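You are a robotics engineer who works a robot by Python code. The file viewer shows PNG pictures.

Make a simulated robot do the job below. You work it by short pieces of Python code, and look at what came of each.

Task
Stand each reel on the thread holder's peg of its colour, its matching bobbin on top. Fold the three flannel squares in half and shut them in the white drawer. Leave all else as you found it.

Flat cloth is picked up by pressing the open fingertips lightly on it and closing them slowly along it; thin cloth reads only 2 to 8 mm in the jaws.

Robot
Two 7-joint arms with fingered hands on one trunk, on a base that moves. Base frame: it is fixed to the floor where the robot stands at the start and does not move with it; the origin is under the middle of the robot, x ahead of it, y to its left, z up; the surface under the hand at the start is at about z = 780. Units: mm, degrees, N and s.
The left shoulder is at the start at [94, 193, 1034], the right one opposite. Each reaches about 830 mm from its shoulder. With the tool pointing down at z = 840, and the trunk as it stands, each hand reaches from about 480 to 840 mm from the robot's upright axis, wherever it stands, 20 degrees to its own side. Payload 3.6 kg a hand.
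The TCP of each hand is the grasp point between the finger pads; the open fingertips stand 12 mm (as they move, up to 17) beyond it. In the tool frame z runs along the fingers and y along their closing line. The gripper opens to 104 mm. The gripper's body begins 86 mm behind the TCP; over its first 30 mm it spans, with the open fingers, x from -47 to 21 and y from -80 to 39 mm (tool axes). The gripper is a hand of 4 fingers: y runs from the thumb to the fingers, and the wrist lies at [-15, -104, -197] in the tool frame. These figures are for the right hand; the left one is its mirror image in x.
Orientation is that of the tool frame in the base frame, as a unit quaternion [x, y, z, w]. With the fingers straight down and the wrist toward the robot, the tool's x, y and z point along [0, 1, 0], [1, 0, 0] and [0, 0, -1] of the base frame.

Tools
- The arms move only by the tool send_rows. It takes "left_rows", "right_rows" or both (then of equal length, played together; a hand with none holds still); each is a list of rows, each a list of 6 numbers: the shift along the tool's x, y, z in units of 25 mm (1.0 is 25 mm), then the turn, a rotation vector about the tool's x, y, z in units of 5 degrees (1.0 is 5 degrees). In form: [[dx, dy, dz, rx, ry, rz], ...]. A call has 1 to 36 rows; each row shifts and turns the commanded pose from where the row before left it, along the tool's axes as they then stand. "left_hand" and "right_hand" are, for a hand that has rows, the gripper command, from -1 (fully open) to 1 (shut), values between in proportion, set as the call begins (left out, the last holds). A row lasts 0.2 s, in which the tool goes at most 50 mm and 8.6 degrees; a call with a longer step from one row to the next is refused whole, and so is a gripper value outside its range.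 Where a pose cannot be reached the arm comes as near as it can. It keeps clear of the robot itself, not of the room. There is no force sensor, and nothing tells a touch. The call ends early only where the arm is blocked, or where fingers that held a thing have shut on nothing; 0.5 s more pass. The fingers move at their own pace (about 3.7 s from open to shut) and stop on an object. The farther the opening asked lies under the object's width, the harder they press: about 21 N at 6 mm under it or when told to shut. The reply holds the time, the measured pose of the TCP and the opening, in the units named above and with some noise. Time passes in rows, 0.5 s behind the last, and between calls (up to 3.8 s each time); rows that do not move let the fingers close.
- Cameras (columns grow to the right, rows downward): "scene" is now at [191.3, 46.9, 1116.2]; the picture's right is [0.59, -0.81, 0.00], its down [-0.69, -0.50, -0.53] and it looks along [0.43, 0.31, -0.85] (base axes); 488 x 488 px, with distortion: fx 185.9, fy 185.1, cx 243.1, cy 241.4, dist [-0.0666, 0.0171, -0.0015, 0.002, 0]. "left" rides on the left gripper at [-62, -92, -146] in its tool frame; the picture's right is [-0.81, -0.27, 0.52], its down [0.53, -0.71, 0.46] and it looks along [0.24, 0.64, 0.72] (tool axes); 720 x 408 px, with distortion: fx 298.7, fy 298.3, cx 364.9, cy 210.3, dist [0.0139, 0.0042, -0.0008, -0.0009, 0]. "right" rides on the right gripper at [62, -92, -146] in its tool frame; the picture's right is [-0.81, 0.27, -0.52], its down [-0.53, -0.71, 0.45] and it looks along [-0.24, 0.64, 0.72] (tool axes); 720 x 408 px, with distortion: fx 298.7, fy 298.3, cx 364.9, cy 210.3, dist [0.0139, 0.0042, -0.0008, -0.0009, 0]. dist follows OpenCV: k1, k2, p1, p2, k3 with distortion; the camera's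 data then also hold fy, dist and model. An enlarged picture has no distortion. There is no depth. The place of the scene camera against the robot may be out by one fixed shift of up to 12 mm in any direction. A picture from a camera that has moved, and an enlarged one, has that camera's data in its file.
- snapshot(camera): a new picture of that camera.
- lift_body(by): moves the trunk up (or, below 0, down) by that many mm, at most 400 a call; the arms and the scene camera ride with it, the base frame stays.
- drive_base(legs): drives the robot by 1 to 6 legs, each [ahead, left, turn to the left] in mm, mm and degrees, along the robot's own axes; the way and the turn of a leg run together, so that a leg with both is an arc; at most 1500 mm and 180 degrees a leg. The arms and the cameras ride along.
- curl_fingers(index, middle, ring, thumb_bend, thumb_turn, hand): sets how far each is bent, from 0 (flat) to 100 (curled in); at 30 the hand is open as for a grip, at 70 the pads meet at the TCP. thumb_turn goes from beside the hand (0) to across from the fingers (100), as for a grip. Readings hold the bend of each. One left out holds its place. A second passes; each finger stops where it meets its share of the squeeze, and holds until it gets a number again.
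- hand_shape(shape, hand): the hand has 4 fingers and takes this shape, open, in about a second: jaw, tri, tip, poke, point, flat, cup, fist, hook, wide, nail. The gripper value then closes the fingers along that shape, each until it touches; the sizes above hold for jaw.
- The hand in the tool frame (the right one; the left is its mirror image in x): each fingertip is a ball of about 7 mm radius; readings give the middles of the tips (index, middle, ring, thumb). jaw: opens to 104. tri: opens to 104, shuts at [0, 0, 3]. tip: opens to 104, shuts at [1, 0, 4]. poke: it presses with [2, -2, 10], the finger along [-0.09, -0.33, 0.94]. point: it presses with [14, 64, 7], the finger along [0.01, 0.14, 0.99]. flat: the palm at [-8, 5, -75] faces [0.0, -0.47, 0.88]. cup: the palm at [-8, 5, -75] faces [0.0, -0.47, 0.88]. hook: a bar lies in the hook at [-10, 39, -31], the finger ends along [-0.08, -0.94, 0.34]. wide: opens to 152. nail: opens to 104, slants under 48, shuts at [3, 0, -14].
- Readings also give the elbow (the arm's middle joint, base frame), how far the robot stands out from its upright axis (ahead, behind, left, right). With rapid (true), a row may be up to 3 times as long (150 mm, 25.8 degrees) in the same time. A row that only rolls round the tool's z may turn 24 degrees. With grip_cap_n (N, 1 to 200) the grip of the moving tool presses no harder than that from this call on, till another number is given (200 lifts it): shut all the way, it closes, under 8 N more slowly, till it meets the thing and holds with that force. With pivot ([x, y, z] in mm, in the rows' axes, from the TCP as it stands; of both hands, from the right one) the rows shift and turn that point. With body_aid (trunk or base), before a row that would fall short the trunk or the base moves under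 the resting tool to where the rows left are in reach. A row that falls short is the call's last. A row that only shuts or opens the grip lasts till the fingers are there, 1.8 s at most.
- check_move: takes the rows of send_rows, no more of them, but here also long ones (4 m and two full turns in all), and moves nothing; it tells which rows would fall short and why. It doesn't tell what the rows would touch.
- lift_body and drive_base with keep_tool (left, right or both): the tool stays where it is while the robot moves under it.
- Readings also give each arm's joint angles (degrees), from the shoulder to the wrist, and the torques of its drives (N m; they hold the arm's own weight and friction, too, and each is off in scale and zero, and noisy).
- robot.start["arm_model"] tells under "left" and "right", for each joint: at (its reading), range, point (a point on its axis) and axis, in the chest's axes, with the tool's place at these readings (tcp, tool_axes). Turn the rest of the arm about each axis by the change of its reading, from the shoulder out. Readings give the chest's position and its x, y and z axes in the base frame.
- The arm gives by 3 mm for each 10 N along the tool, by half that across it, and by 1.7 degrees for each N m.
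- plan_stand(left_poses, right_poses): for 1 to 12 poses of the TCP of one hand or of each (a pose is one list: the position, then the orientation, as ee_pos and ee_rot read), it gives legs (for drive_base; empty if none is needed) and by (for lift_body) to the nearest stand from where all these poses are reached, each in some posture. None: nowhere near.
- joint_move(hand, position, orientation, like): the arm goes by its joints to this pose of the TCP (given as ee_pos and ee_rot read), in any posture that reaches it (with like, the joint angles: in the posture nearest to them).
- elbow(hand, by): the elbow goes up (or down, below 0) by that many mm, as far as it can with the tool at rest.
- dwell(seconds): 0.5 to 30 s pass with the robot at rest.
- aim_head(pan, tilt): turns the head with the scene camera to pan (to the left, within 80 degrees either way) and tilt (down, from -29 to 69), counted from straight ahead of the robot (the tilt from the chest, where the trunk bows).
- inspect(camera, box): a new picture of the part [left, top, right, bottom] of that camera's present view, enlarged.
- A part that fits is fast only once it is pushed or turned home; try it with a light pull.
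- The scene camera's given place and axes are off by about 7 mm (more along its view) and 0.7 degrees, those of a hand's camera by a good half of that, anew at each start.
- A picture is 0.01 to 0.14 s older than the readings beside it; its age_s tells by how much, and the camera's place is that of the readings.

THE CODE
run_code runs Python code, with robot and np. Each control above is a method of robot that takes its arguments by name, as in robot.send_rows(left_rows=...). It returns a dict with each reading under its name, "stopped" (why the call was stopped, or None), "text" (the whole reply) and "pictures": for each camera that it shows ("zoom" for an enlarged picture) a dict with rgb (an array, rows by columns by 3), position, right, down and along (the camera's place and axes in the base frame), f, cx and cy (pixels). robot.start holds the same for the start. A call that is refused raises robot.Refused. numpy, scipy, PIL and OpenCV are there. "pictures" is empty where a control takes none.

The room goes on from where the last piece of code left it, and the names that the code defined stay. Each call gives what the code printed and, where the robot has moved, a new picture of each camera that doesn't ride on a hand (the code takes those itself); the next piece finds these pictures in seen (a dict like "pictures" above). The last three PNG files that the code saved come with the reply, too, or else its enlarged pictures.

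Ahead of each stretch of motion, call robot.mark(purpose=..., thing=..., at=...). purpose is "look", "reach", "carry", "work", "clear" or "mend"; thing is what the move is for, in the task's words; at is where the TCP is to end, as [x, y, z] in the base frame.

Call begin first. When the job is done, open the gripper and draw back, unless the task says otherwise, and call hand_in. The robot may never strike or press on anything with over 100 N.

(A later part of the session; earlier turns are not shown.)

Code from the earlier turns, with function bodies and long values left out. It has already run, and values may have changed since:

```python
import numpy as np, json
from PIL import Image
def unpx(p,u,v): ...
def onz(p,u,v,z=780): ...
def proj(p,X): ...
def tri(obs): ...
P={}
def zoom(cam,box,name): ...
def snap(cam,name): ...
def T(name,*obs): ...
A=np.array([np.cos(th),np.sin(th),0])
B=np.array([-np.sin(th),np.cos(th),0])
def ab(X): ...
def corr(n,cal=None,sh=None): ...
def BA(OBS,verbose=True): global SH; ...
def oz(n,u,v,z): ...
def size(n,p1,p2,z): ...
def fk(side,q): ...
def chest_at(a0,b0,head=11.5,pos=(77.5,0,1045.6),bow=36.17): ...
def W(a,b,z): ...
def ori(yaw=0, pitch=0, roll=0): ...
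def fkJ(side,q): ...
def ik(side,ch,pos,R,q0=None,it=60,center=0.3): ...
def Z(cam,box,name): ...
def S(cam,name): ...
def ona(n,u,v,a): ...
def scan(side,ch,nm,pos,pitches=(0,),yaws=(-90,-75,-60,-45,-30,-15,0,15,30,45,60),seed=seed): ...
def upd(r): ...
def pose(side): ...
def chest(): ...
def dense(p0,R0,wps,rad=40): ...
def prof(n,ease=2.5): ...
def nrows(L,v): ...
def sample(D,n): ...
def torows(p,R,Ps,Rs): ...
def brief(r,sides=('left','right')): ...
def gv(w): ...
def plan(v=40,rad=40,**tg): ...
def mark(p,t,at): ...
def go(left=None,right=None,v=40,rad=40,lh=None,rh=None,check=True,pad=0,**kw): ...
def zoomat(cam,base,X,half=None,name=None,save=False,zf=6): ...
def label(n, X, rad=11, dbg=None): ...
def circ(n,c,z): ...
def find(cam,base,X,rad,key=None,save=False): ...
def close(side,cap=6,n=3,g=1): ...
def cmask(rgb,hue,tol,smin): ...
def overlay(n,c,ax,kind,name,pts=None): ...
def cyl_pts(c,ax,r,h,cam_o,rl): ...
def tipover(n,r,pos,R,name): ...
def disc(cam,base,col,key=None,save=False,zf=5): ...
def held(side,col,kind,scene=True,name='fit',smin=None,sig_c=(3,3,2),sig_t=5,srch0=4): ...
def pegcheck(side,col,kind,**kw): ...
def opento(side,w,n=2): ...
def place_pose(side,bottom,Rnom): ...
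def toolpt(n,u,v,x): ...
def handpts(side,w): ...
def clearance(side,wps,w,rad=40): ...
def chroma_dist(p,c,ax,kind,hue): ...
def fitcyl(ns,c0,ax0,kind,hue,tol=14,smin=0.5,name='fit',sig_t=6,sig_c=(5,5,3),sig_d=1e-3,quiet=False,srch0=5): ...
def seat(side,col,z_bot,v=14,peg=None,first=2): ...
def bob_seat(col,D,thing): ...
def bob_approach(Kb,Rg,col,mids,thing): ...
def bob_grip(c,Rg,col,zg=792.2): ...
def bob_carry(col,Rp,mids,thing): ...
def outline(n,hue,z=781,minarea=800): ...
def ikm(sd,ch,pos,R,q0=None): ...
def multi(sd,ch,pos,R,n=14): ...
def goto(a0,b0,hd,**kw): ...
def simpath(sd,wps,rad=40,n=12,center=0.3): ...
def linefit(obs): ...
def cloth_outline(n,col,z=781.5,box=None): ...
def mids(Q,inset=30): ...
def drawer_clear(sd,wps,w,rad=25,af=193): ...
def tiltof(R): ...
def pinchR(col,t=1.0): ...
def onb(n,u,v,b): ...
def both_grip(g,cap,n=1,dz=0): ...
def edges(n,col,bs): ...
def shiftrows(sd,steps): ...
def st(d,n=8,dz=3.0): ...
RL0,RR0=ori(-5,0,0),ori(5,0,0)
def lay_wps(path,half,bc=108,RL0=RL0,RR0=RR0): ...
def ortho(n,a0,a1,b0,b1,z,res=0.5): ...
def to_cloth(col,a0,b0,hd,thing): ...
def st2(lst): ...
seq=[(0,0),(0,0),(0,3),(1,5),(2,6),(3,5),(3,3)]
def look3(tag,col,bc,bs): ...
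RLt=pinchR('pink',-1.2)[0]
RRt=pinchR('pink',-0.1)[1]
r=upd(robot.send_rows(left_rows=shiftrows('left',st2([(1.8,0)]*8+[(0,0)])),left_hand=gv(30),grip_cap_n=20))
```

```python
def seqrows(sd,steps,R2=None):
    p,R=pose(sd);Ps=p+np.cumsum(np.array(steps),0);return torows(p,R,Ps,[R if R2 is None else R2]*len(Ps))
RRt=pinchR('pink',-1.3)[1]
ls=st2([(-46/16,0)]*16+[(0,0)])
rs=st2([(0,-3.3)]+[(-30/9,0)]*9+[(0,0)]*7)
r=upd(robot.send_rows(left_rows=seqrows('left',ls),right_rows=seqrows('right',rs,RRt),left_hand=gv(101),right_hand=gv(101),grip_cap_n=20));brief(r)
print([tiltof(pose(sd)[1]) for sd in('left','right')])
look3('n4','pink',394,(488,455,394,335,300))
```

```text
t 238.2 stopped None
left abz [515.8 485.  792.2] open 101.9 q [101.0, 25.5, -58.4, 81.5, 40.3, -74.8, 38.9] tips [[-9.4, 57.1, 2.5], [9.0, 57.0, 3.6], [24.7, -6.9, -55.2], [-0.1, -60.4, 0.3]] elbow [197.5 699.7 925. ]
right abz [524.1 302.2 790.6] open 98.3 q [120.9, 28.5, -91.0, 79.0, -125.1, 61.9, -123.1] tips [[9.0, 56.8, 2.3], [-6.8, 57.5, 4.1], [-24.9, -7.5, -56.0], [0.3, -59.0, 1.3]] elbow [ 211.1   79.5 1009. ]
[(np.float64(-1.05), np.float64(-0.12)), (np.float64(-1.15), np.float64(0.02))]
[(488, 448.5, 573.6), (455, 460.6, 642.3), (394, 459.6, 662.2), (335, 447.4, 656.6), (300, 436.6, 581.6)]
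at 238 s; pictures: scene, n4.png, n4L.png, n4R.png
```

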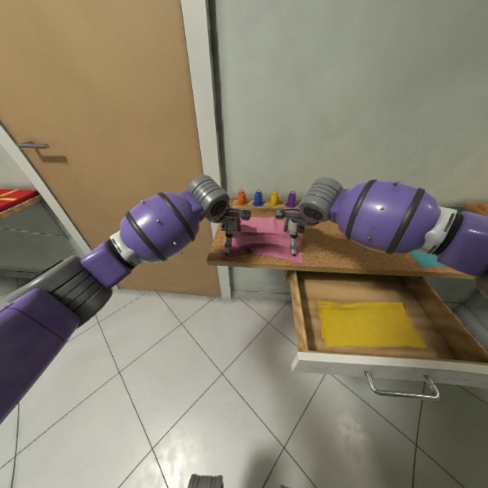

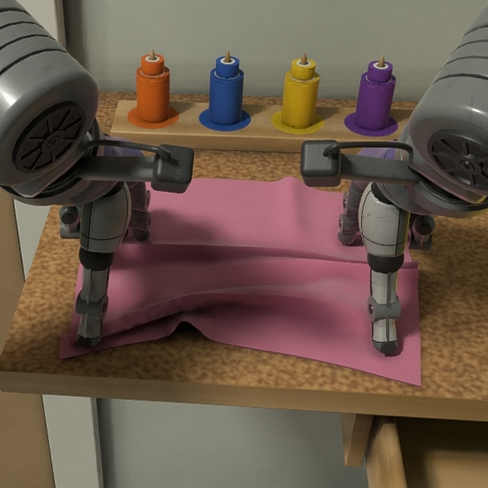

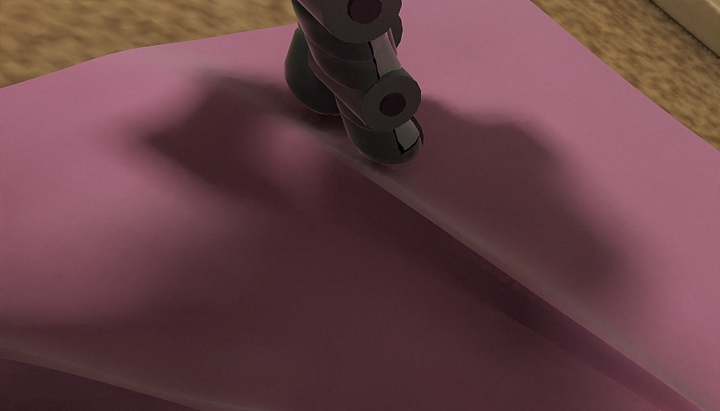

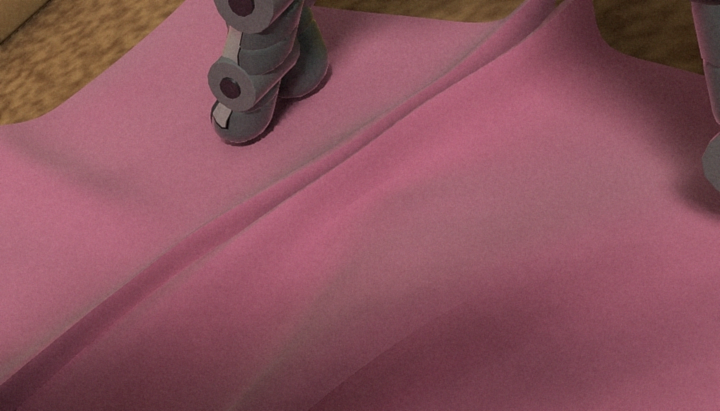

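```python
zoomat('right','n4r',W(550,515,790),zf=1.8,save=True,name='p0');zoomat('left','n4l',W(550,272,790),zf=1.8,save=True,name='p1')
Image.fromarray(np.vstack([P['n4r']['rgb'],P['n4l']['rgb']])).save('p2.png')
```

```text
at 238 s; pictures: p0.png, p1.png, p2.png
```

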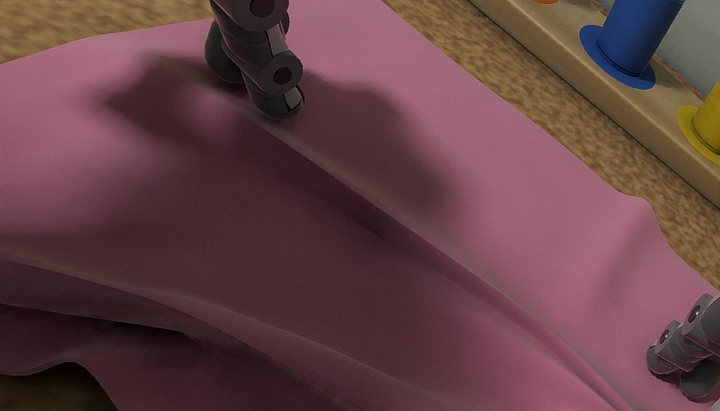

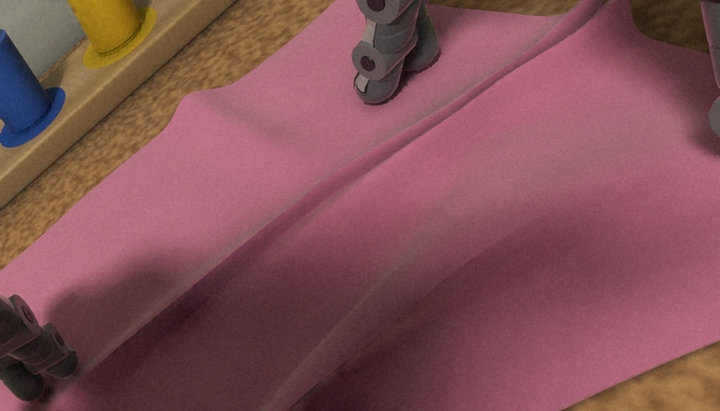

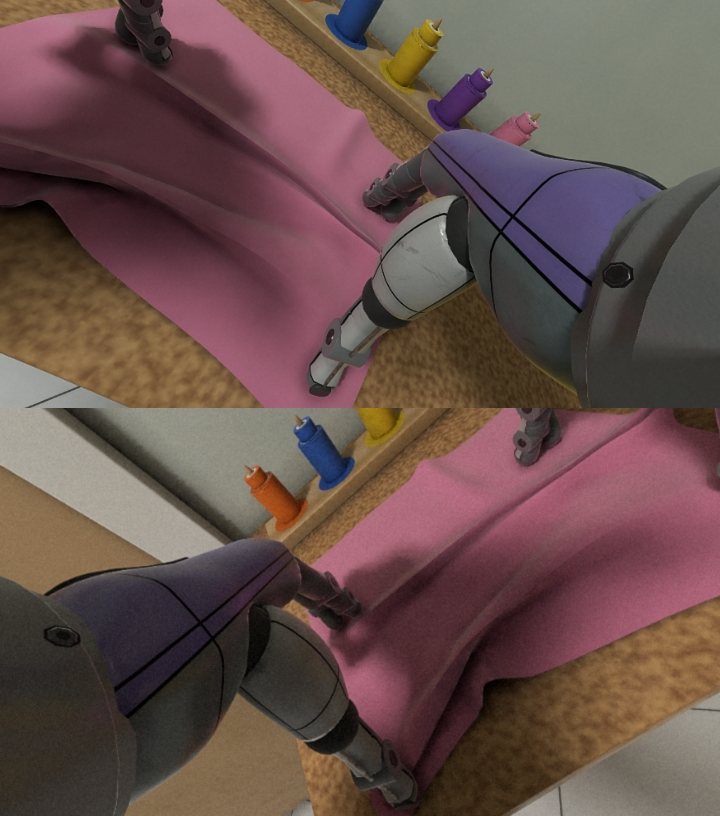

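```python
print('left edge',[ab(oz('p0',u,v,781.5))[:2] for u,v in [(2,62),(50,50),(100,37),(150,27),(200,18)]])
print('far edge',[ab(oz('p0',u,v,781.5))[:2] for u,v in [(385,2),(430,40),(500,96),(600,175)]])
print('far edge R',[ab(oz('p1',u,v,781.5))[:2] for u,v in [(335,2),(290,40),(240,78),(100,185),(5,266)]])
print('right edge',[ab(oz('p1',u,v,781.5))[:2] for u,v in [(440,8),(500,13),(545,16),(640,40),(705,55)]])
print('right ridge from two views',linefit([('n4',340,259),('p1',470,75),('n4r',375,246)]),linefit([('n4',340,263),('p1',480,80),('n4r',372,250)]))
for z in (790,795,800): print(z,ab(oz('p1',520,50,z)),ab(oz('p1',520,60,z)),ab(oz('n4',350,262,z)),ab(oz('n4',415,264,z)),ab(oz('n4r',378,250,z)))
print('left hump',[ (ab(oz('n4r',5,143,z)),ab(oz('n4',120,313,z)),ab(oz('n4l',425,285,z))) for z in (790,800)])
```

```text
left edge [array([529. , 514.4]), array([541.1, 514.3]), array([555.4, 514.3]), array([570.5, 513.3]), array([587.4, 511.9])]
far edge [array([664.8, 496.6]), array([663.4, 473.3]), array([663.2, 436.6]), array([663.6, 380.2])]
far edge R [array([649.3, 277. ]), array([649.8, 301.4]), array([653. , 327.6]), array([662.7, 408.5]), array([663.8, 472.7])]
right edge [array([598.5, 269.6]), array([575. , 266.9]), array([559.9, 264.9]), array([527.5, 267.3]), array([509.8, 268.2])]
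right ridge from two views (array([540.8, 796.9]), array([ 1.2, -3.5,  2.3])) (array([538.2, 795.2]), array([ 1.2, -3.4,  2.3]))
790 [547.  288.2 790. ] [543.7 291.6 790. ] [544.7 316.2 790. ] [545.8 269.6 790. ] [542.1 297.7 790. ]
795 [542.4 293.2 795. ] [539.2 296.5 795. ] [538.2 317.5 795. ] [539.2 271.5 795. ] [538.1 299.8 795. ]
800 [537.8 298.1 800. ] [534.7 301.4 800. ] [531.7 318.8 800. ] [532.7 273.4 800. ] [534.1 302.  800. ]
left hump [(array([482.1, 459.9, 790. ]), array([476.8, 476.4, 790. ]), array([483.9, 458.3, 790. ])), (array([478.3, 453.1, 800. ]), array([465.6, 474.7, 800. ]), array([479.1, 456.6, 800. ]))]
at 238 s; pictures: none, as the robot has not moved
```

```python
RLt=pinchR('pink',-1.2)[0];RRt=pinchR('pink',-0.6)[1]
pl,pr=pose('left')[0],pose('right')[0]
r=go(left=[(pl+[0,0,24],RLt),(W(538,484,814),RLt)],right=[(pr+[0,0,22],RRt),(W(541,299,812),RRt)],v=7,rad=10,lh=gv(45),rh=gv(38),pad=1)
r=go(left=[(W(538,484,789.7),RLt)],right=[(W(541,299,790.5),RRt)],v=8)
print([tiltof(pose(sd)[1]) for sd in('left','right')])
look3('n5','pink',394,(488,455,394,335,300))
```

```text
t 240.6 stopped None
left abz [538.6 484.5 813.2] open 45.0 q [104.5, 22.3, -57.4, 74.6, 41.4, -74.6, 35.4] tips [[-7.6, 28.6, 3.5], [9.6, 29.5, 3.9], [24.7, -6.9, -55.2], [-0.3, -30.2, 2.9]] elbow [209.6 684.  940. ]
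right abz [541.1 300.  812.1] open 38.2 q [122.8, 26.4, -89.6, 73.2, -121.1, 62.3, -128.3] tips [[8.2, 26.5, 3.5], [-8.1, 25.5, 3.6], [-25.0, -6.7, -55.2], [0.0, -26.8, 2.6]] elbow [ 216.4   90.7 1019. ]
t 242.0 stopped None
left abz [537.6 483.5 792.8] open 44.8 q [102.5, 22.1, -57.8, 74.1, 40.1, -72.7, 35.7] tips [[-7.6, 28.6, 3.5], [9.6, 29.5, 3.9], [24.7, -6.9, -55.2], [-0.3, -30.2, 2.9]] elbow [205.2 682.8 930. ]
right abz [541.  298.6 792.2] open 38.3 q [120.9, 26.3, -90.3, 72.6, -122.6, 60.4, -127.6] tips [[8.2, 26.5, 3.5], [-8.1, 25.5, 3.6], [-25.0, -6.7, -55.2], [-0.8, -25.3, 3.1]] elbow [ 216.4   90.7 1009. ]
[(np.float64(-1.3), np.float64(-0.05)), (np.float64(-0.73), np.float64(-0.01))]
[(488, 454.2, 572.4), (455, 462.5, 653.5), (394, 459.5, 659.2), (335, 447.3, 651.0), (300, 436.6, 571.8)]
at 242 s; pictures: scene, n5.png, n5L.png, n5R.png
```

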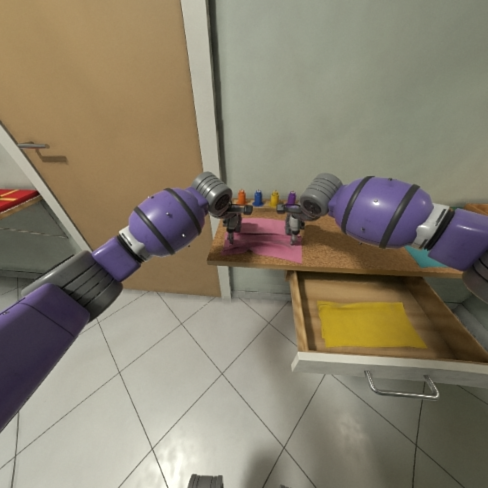

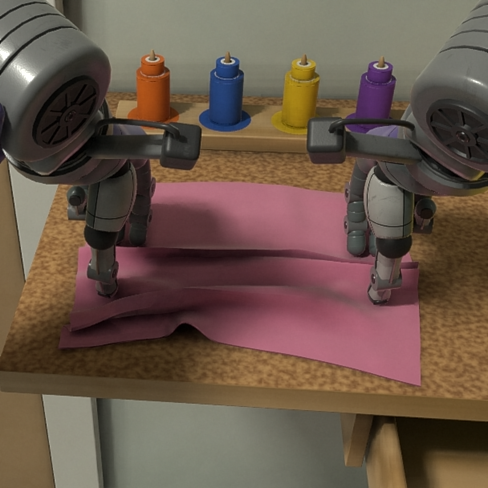

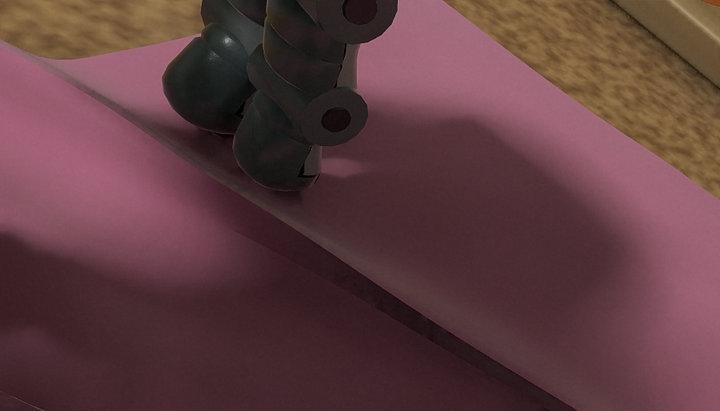

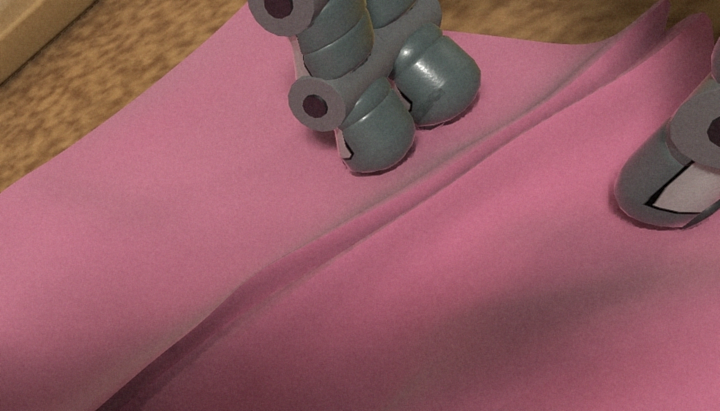

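```python
ls=st2([(1.5,0)]*7+[(0,0)]*2);rs=st2([(0,1.0)]+[(0,0)]*8)
r=upd(robot.send_rows(left_rows=seqrows('left',ls),right_rows=seqrows('right',rs),left_hand=1,right_hand=1,grip_cap_n=10));brief(r)
look3('n6','pink',394,(488,455,394,335,300))
```

```text
t 244.3 stopped None
left abz [547.1 483.1 792.1] open 7.0 q [103.4, 20.5, -57.7, 70.2, 40.5, -71.5, 33.9] tips [[-7.1, -3.8, 2.3], [8.6, -0.6, 2.2], [25.0, -7.1, -57.3], [-0.2, -21.6, 1.3]] elbow [209.7 674.7 933. ]
right abz [541.1 298.  792.4] open 0.0 q [121.0, 26.3, -90.3, 72.7, -122.8, 60.5, -127.5] tips [[7.6, 1.3, 3.7], [-8.2, 0.4, 3.8], [-24.7, -8.1, -56.7], [-0.1, -14.3, 3.4]] elbow [ 216.4   90.7 1009. ]
[(488, 456.1, 529.9), (455, 464.4, 640.9), (394, 459.4, 646.7), (335, 447.3, 638.6), (300, 437.3, 550.8)]
at 245 s; pictures: scene, n6.png, n6L.png, n6R.png
```

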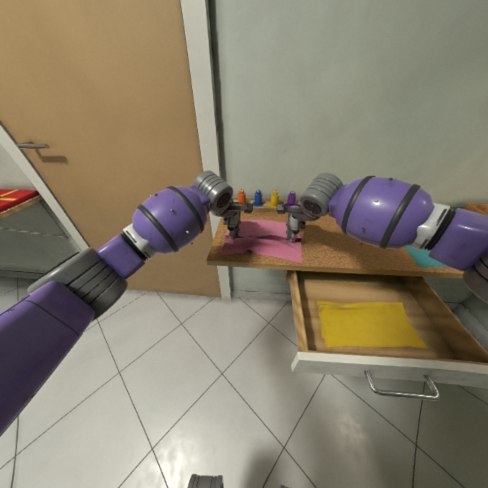

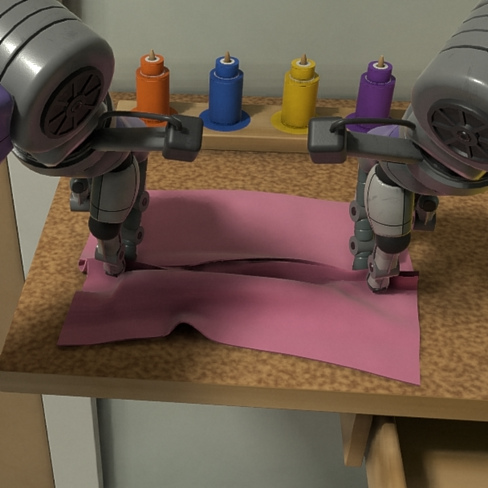

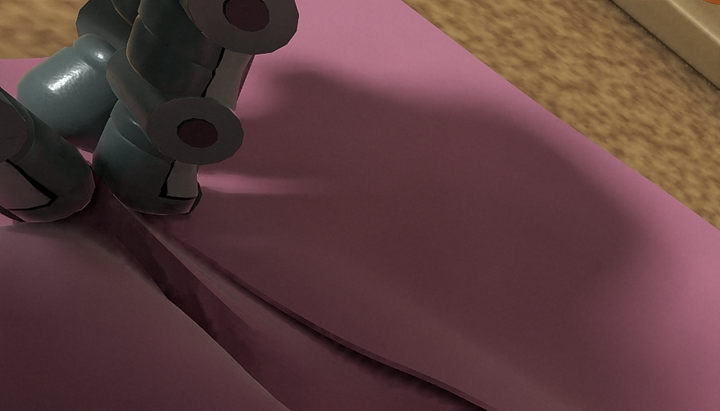

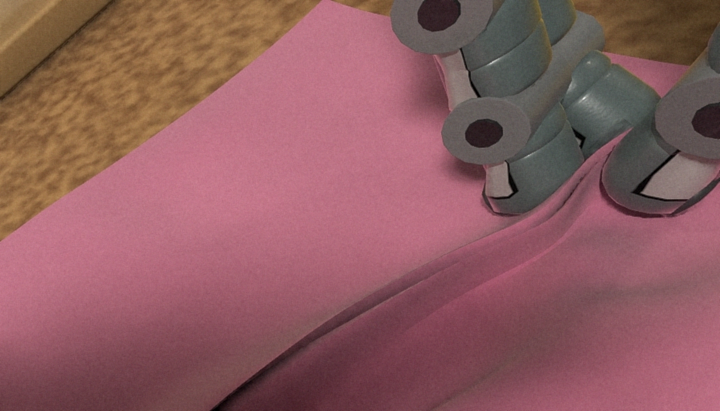

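```python
mark('work','pink flannel square',W(480,391,935))
pl,Rl=pose('left');pr,Rr_=pose('right')
half=92.5+1.5;bc=390.5
r=go(left=[(pl+[0,0,135],Rl),(W(484,bc+half,938),RL0)],right=[(pr+[0,0,135],Rr_),(W(480,bc-half,938),RR0)],v=20,rad=25,grip_cap_n=9)
S('left','q0l');S('right','q0r');S('scene','q0s')
zoomat('scene','q0s',W(480,bc,870),zf=3.4,save=True,name='q0')
Image.fromarray(np.vstack([P['q0r']['rgb'],P['q0l']['rgb']])).save('q0h.png')
```

```text
t 247.4 stopped None
left abz [484.6 485.4 935.2] open 2.9 q [114.0, 25.6, -53.3, 88.3, 48.4, -93.9, 42.0] tips [[-7.2, -3.0, 1.9], [10.5, -3.5, 2.2], [25.4, -3.9, -66.7], [-0.6, -16.2, 2.0]] elbow [215.3 702.2 992. ]
right abz [479.8 296.8 936.8] open 0.0 q [134.3, 33.9, -84.1, 89.7, -112.5, 77.2, -127.3] tips [[8.5, 1.1, 3.9], [-7.5, -0.2, 4.9], [-25.1, -4.6, -65.3], [-0.1, -14.3, 3.4]] elbow [ 196.5   52.9 1078. ]
at 248 s; pictures: scene, q0s.png, q0.png, q0h.png
```

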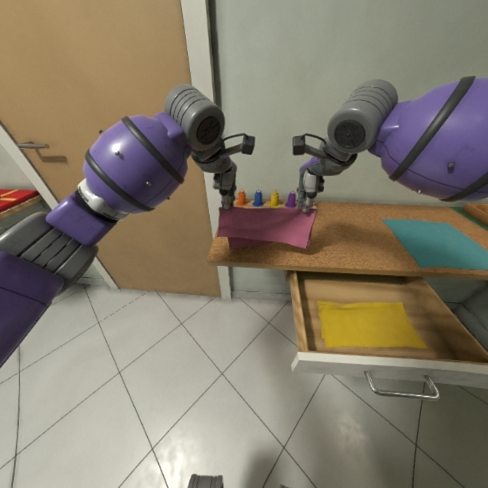

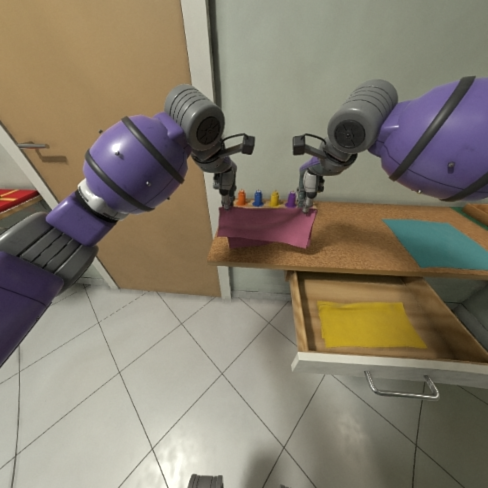

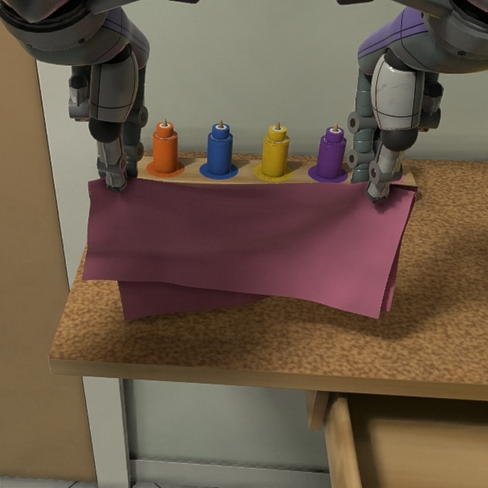

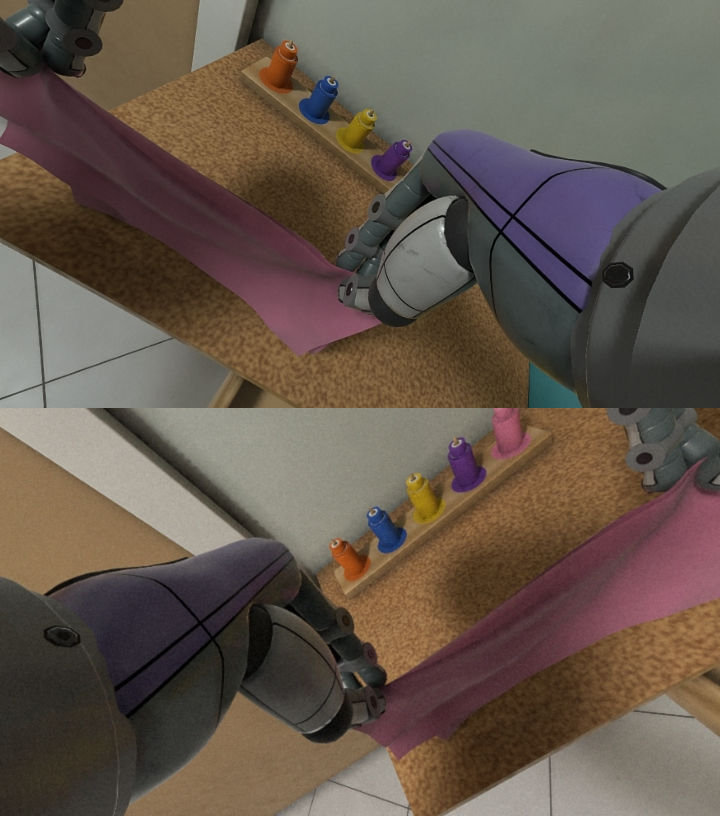

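```python
for nm,o in [('near L',[('q0',82,279),('q0l',397,351)]),('far L',[('q0',123,321),('q0r',77,204),('q0l',446,333)]),('near R',[('q0',378,318),('q0r',303,355)])]:
    X,e=tri([(corr(n),u,v) for n,u,v in o]);print(nm,ab(X),e)
mark('mend','pink flannel square',W(588,391,798))
path=[(402,930),(402,872),(455,860),(588,798)]
w=lay_wps(path,half,bc)
r=go(**w,v=22,rad=20)
look3('q1','pink',394,(488,455,394,335,300))
```

```text
near L [464.2 522.4 839. ] [0.6, 0.6]
far L [471.5 490.6 786.2] [1.5, 0.7, 0.8]
near R [451.4 274.8 823. ] [1.4, 1.4]
t 252.2 stopped None
left abz [587.3 484.6 798.3] open 2.9 q [109.2, 13.0, -58.0, 51.4, 42.6, -67.1, 28.0] tips [[-7.2, -3.0, 1.9], [10.5, -3.5, 2.2], [25.4, -3.9, -66.7], [-0.6, -16.2, 2.0]] elbow [227.1 634.5 960. ]
right abz [586.7 297.6 797.3] open 0.0 q [121.0, 17.7, -87.5, 51.5, -114.1, 56.0, -144.9] tips [[7.6, 2.2, 2.5], [-7.5, -0.2, 4.9], [-25.1, -4.6, -65.3], [-0.1, -14.3, 3.4]] elbow [ 229.7  135.9 1009. ]
[(488, 444.7, 584.3), (455, 450.0, 596.2), (394, 453.6, 596.5), (335, 465.7, 600.6), (300, 479.2, 603.1)]
at 252 s; pictures: scene, q1.png, q1L.png, q1R.png
```

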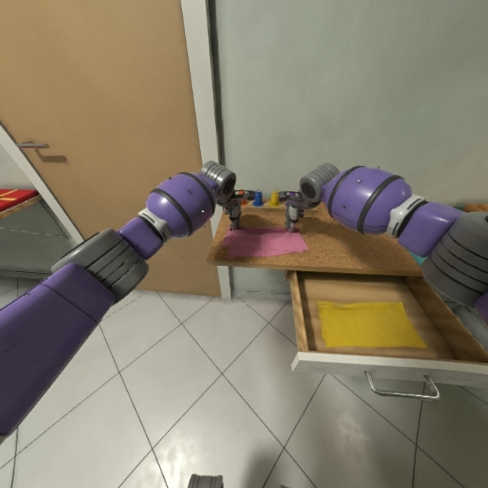

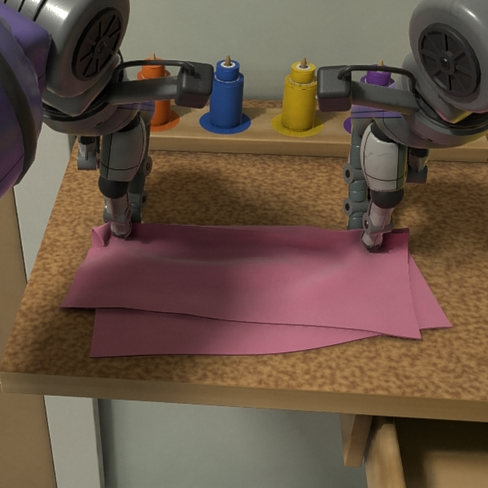

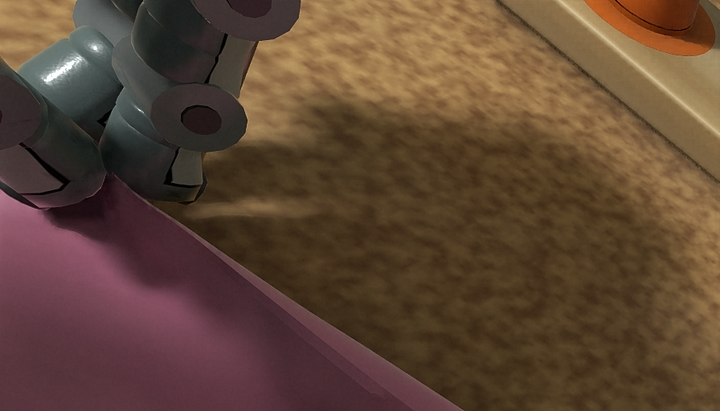

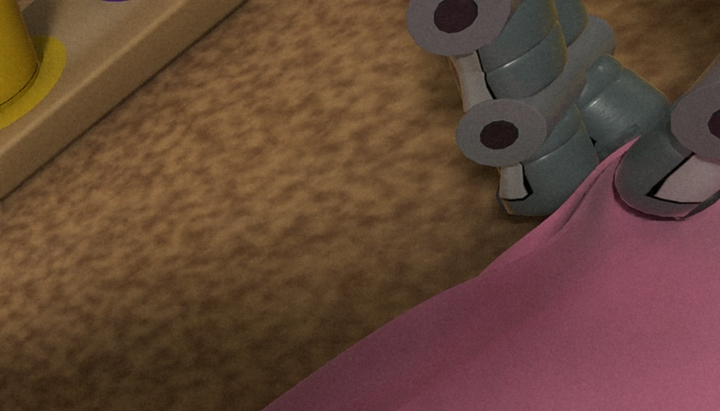

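```python
for nm,u,v in [('topL',63,306),('botL',91,357),('topR',418,338),('botR',452,326)]: print(nm,ab(oz('q1',u,v,783)))
pl,Rl=pose('left')
r=opento('left',30,1)
Rt=ori(-5,0,-5);TH=np.array([0,-23.5,3.0])
X=W(505,492,0)-Rt@TH*[1,1,0]
r=go(left=[(pl+[0,0,24],Rl),(X+[0,0,815],Rt),(X+[0,0,794.5],Rt)],v=16,rad=12)
look3('q2','pink',394,(488,455,394,335,300))
```

```text
topL [490.4 519.8 783. ]
botL [441.1 492.5 783. ]
topR [475.6 276.2 783. ]
botR [489.4 251.3 783. ]
t 253.4 stopped None
left abz [587.  484.8 798.1] open 30.8 q [109.1, 13.1, -58.1, 51.7, 42.4, -67.1, 28.1] tips [[-9.5, 21.2, 3.3], [9.0, 21.8, 4.4], [25.9, -7.4, -56.5], [0.5, -23.3, 2.7]] elbow [226.1 634.7 959. ]
t 255.5 stopped None
left abz [529.1 489.9 795.5] open 31.0 q [100.9, 25.9, -59.1, 81.8, 36.3, -72.4, 42.3] tips [[-9.5, 21.2, 3.3], [9.0, 21.8, 4.4], [25.9, -7.4, -56.5], [0.5, -23.3, 2.7]] elbow [195.9 702.  924. ]
[(488, 444.7, 560.2), (455, 449.0, 597.8), (394, 453.6, 599.4), (335, 465.7, 602.0), (300, 479.2, 603.2)]
at 256 s; pictures: scene, q2.png, q2L.png, q2R.png
```

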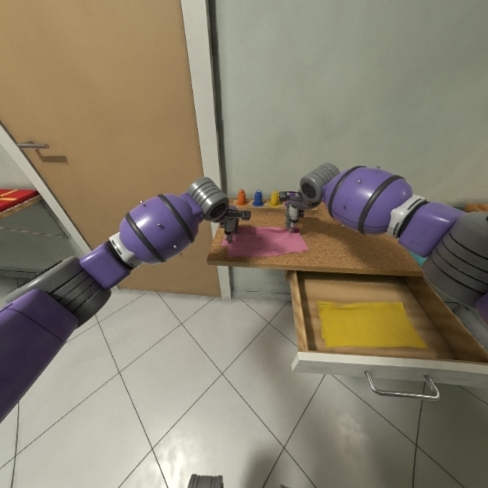

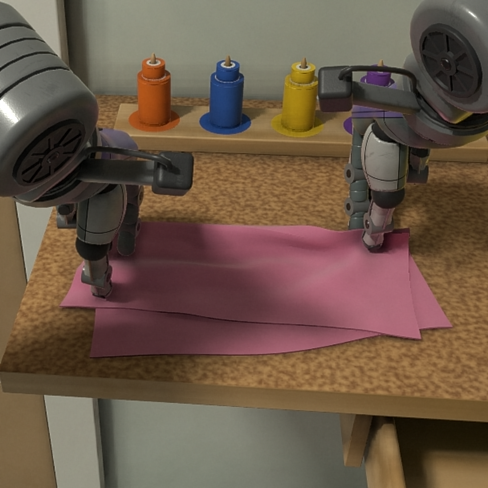

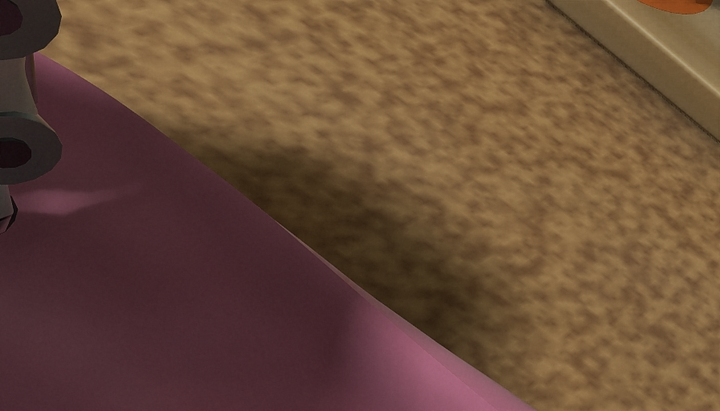

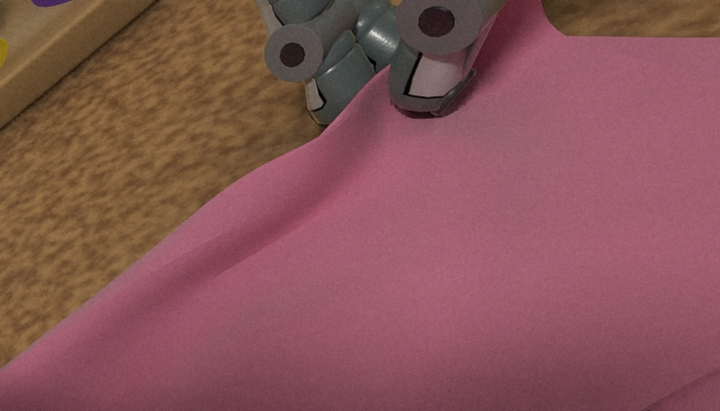

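```python
d=(-A*0.89-B*0.46)
ls=[np.array([0,0,-1.2])]+[d*4.2]*6
r=upd(robot.send_rows(left_rows=seqrows('left',ls)));brief(r,['left'])
look3('q3','pink',394,(488,455,394,335,300))
```

```text
t 257.2 stopped None
left abz [507.1 478.5 795.6] open 30.1 q [99.3, 26.8, -59.2, 88.1, 34.7, -75.7, 45.8] tips [[-9.5, 21.2, 3.3], [9.0, 21.8, 4.4], [25.9, -7.4, -56.5], [0.5, -23.3, 2.7]] elbow [191.8 707.  918. ]
[(488, 443.7, 490.2), (455, 449.0, 590.8), (394, 453.6, 597.9), (335, 465.7, 601.9), (300, 479.1, 603.2)]
at 257 s; pictures: scene, q3.png, q3L.png, q3R.png
```

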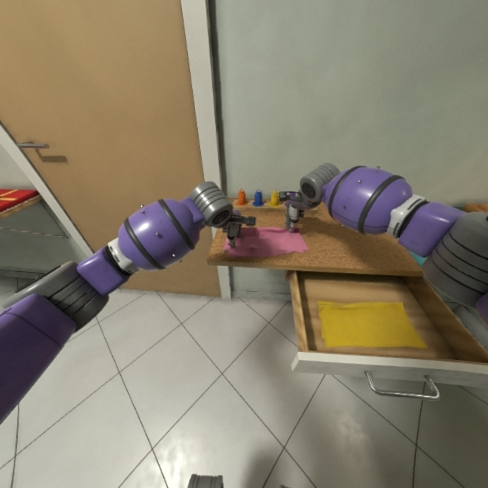

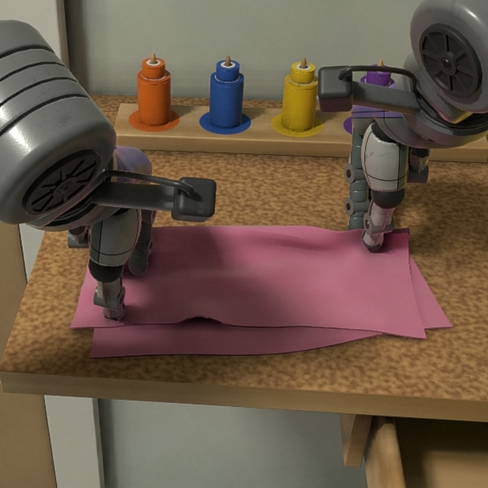

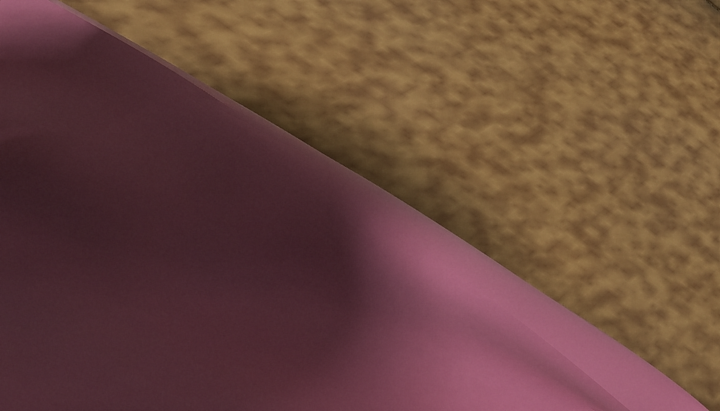

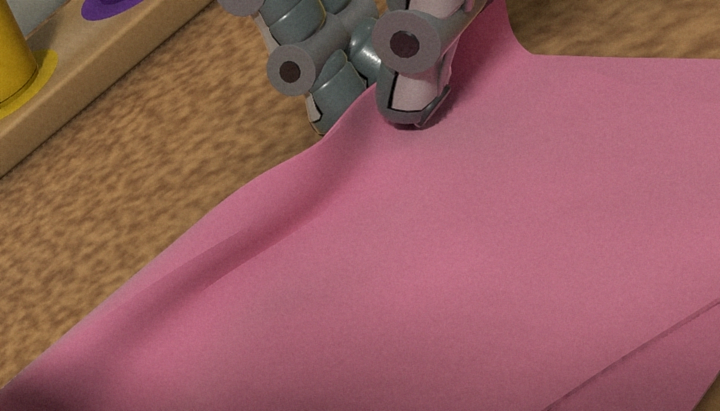

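```python
d=(-A*0.95-B*0.31)
r=upd(robot.send_rows(left_rows=seqrows('left',[d*4.6]*8)));brief(r,['left'])
look3('q4','pink',394,(488,455,394,335,300))
```

```text
t 259.3 stopped None
left abz [472.1 467.6 795.4] open 29.3 q [96.9, 28.5, -59.2, 97.3, 32.7, -80.7, 50.6] tips [[-9.5, 21.2, 3.3], [9.0, 21.8, 4.4], [25.9, -7.4, -56.5], [0.1, -22.0, 2.8]] elbow [183.4 715.8 908. ]
[(488, 434.4, 486.7), (455, 448.1, 556.7), (394, 453.6, 587.1), (335, 465.7, 599.1), (300, 479.2, 603.2)]
at 259 s; pictures: scene, q4.png, q4L.png, q4R.png
```

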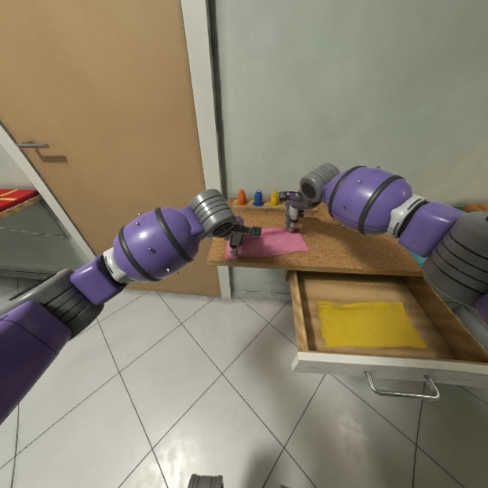

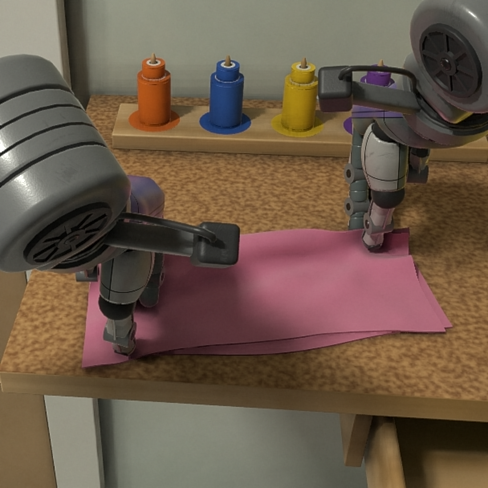

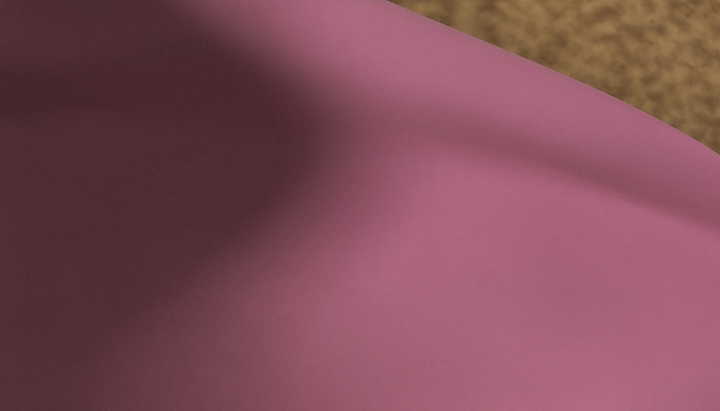

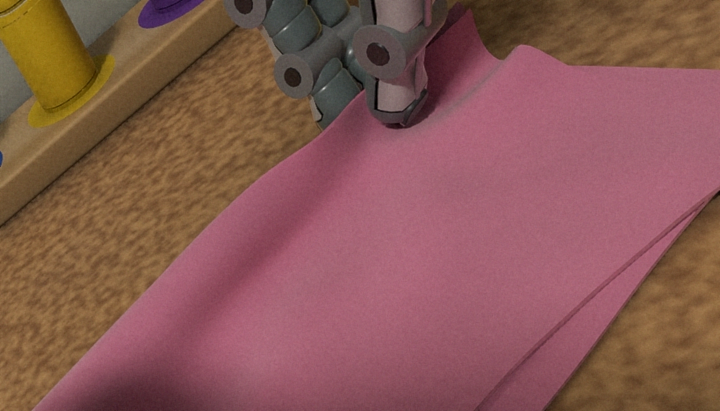

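```python
pl,Rl=pose('left');Rn=ori(7,0,2)
r=go(left=[(pl+[0,0,22],Rl),(W(548,491,818),Rn)],v=24,rad=12,lh=gv(27))
look3('q5','pink',394,(505,488,455,394,335,300))
```

```text
t 260.5 stopped stopped in row 5 (left hand): the held thing left the tool; the commanded pose is now the measured one
left abz [519.  481.3 815.9] open 26.8 q [103.8, 22.2, -57.9, 80.2, 36.6, -82.8, 48.3] tips [[-8.6, 19.9, 3.6], [9.8, 19.6, 3.4], [25.0, -7.0, -54.2], [-0.3, -21.4, 3.1]] elbow [208.4 683.2 937. ]
[(505, 501.2, 554.3), (488, 436.4, 522.9), (455, 448.3, 570.9), (394, 453.8, 587.2), (335, 465.9, 598.0), (300, 479.3, 601.9)]
at 260 s; pictures: scene, q5.png, q5L.png, q5R.png
```

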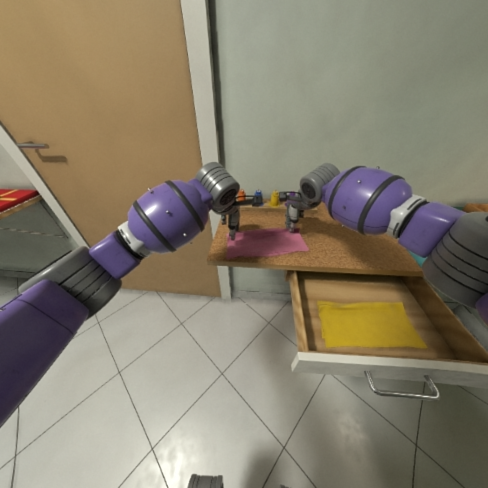

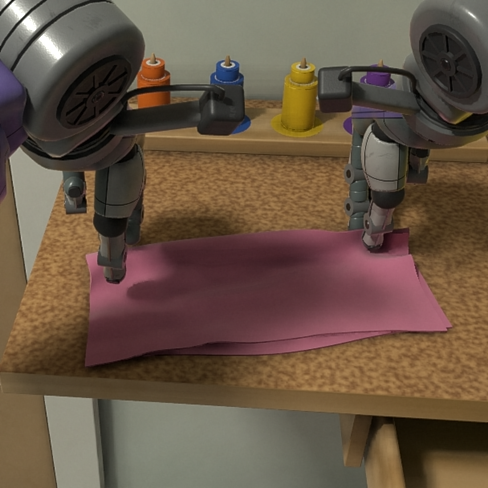

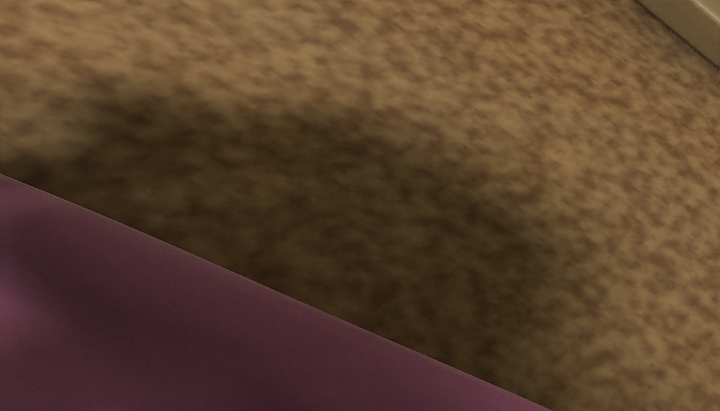

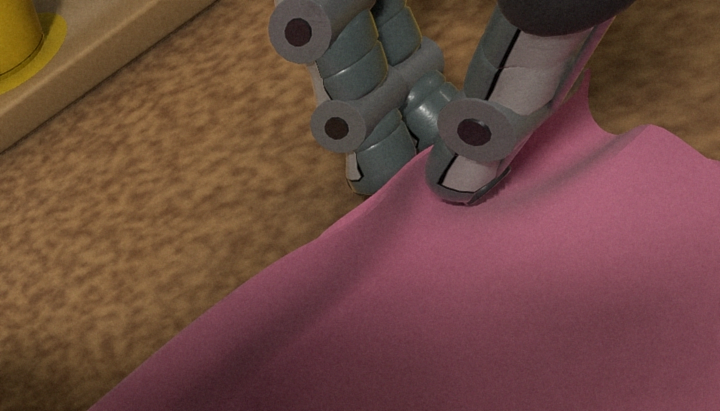

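```python
for z in (785,790): print(z,[ab(oz('q5',u,v,z))[:2] for u,v in [(87,254),(145,243),(190,238),(230,235)]],[ab(oz('q5L',u,v,z))[:2] for u,v in [(2,175),(270,288),(545,409)]],[ab(oz('q5R',u,v,z))[:2] for u,v in [(92,409),(245,283)]])
print(ab(oz('q5',85,366,783)))
Image.fromarray(np.vstack([P['q5r']['rgb'],P['q5l']['rgb']])).save('q5h.png')
```

```text
785 [array([549.2, 511.4]), array([566.3, 468.9]), array([575.3, 434.6]), array([581.4, 403.8])] [array([551.4, 475.6]), array([561.5, 434.8]), array([573.3, 382.3])] [array([573. , 394.6]), array([584., 343.])]
790 [array([542.7, 510.1]), array([559.5, 468.1]), array([568.4, 434.3]), array([574.5, 403.9])] [array([549.5, 471.7]), array([559.3, 432.2]), array([570.8, 381.2])] [array([568.9, 395.1]), array([579.6, 345. ])]
[432.8 495.  783. ]
at 260 s; pictures: q5h.png
```

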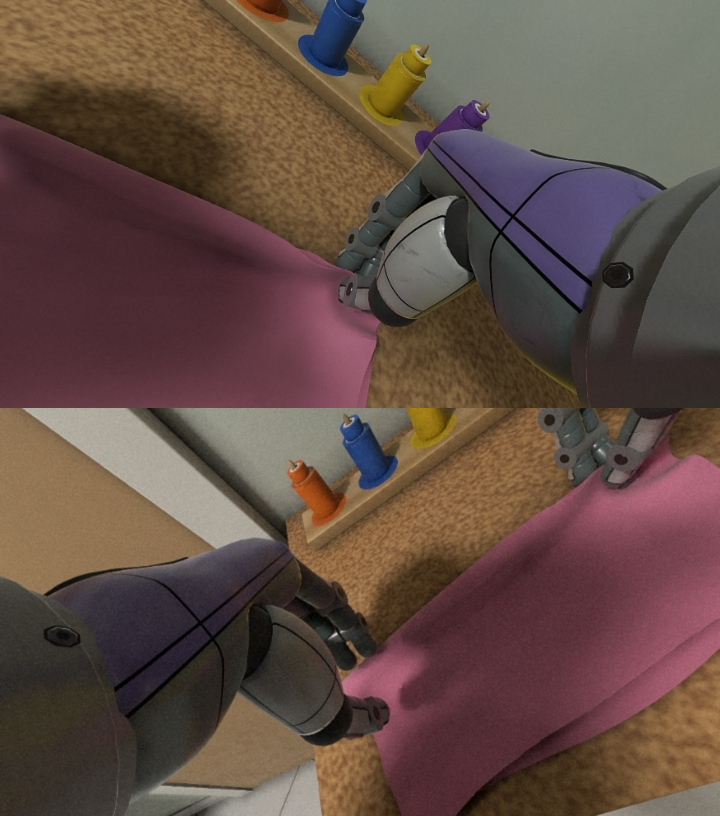

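```python
Rn=ori(9,0,2.5);X=W(542.5,484,0)
r=go(left=[(X+[0,0,815],Rn),(X+[0,0,793.3],Rn)],v=12,rad=10)
look3('q6','pink',394,(505,488,455,394,335,300))
r=close('left',9,1)
look3('q7','pink',394,(505,488,455,394,335,300))
zoomat('left','q7l',pose('left')[0],zf=3,save=True)
```

```text
t 262.3 stopped None
left abz [542.4 484.3 793.6] open 27.2 q [105.0, 16.5, -58.3, 67.5, 34.4, -81.4, 49.7] tips [[-8.6, 19.9, 3.6], [9.8, 19.6, 3.4], [25.0, -7.0, -54.2], [-0.6, -22.1, 2.8]] elbow [217.7 653.7 939. ]
[(505, 501.6, 558.1), (488, 437.3, 526.2), (455, 448.1, 570.7), (394, 453.6, 585.5), (335, 465.7, 597.4), (300, 479.0, 602.9)]
t 264.4 stopped None
left abz [542.6 483.9 795.3] open 0.0 q [105.2, 16.5, -58.3, 67.5, 34.4, -81.5, 49.7] tips [[-9.4, 2.5, 4.1], [9.3, 1.5, 5.3], [25.0, -7.0, -60.1], [0.2, -10.6, 4.7]] elbow [217.5 652.7 940. ]
[(505, 497.2, 558.1), (488, 441.8, 534.4), (455, 449.0, 565.5), (394, 453.6, 581.6), (335, 465.6, 595.2), (300, 478.9, 602.9)]
at 264 s; pictures: scene, q7L.png, q7R.png, z157.png
```

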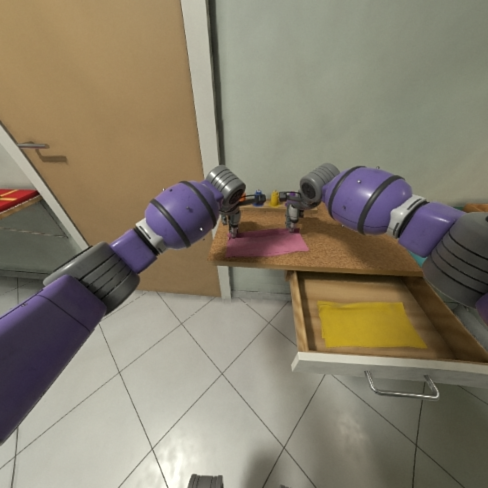

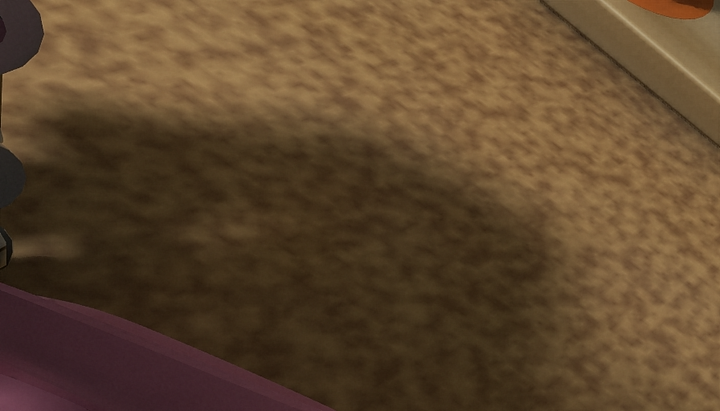

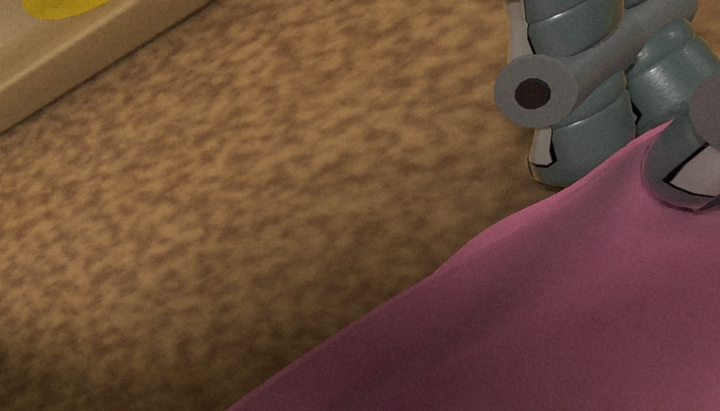

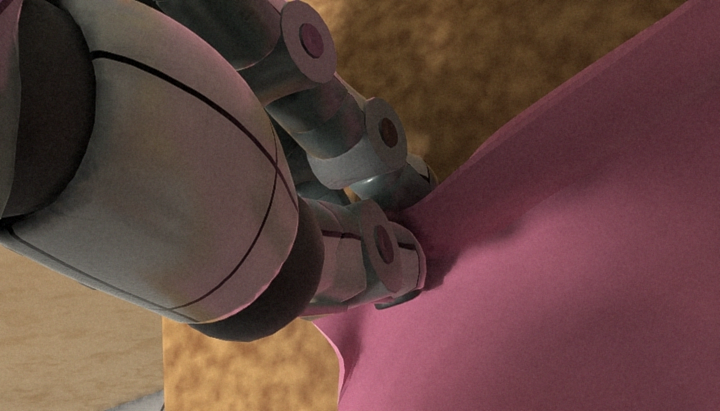

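```python
mark('carry','pink flannel square',W(352,108,705))
pl,Rl=pose('left');pr,Rr_=pose('right');half=95
r=go(left=[(pl+[0,0,60]-A*25,Rl),(W(490,bc+half,912),RL0),(W(400,bc+half,912),RL0)],right=[(pr+[0,0,60]-A*35,Rr_),(W(492,bc-half,912),RR0),(W(402,bc-half,912),RR0)],v=22,rad=25)
S('left','r1l');S('right','r1r');S('scene','r1s')
zoomat('scene','r1s',W(400,bc,860),zf=3.2,save=True,name='r1')
Image.fromarray(np.vstack([P['r1r']['rgb'],P['r1l']['rgb']])).save('r1h.png')
```

```text
t 267.5 stopped None
left abz [400.2 486.4 910.7] open 0.0 q [106.3, 32.1, -50.7, 111.4, 48.8, -102.7, 52.9] tips [[-9.3, 0.9, 3.9], [8.3, 2.2, 4.5], [24.7, -4.5, -66.5], [0.2, -10.6, 4.7]] elbow [192.5 735.4 958. ]
right abz [402.  295.4 912.4] open 0.0 q [132.9, 42.2, -84.3, 111.1, -114.7, 81.5, -115.3] tips [[8.5, 0.8, 2.6], [-7.5, -0.2, 4.9], [-25.1, -4.6, -65.3], [-0.1, -14.3, 3.4]] elbow [ 173.4   14.7 1067. ]
at 268 s; pictures: scene, r1s.png, r1.png, r1h.png
```

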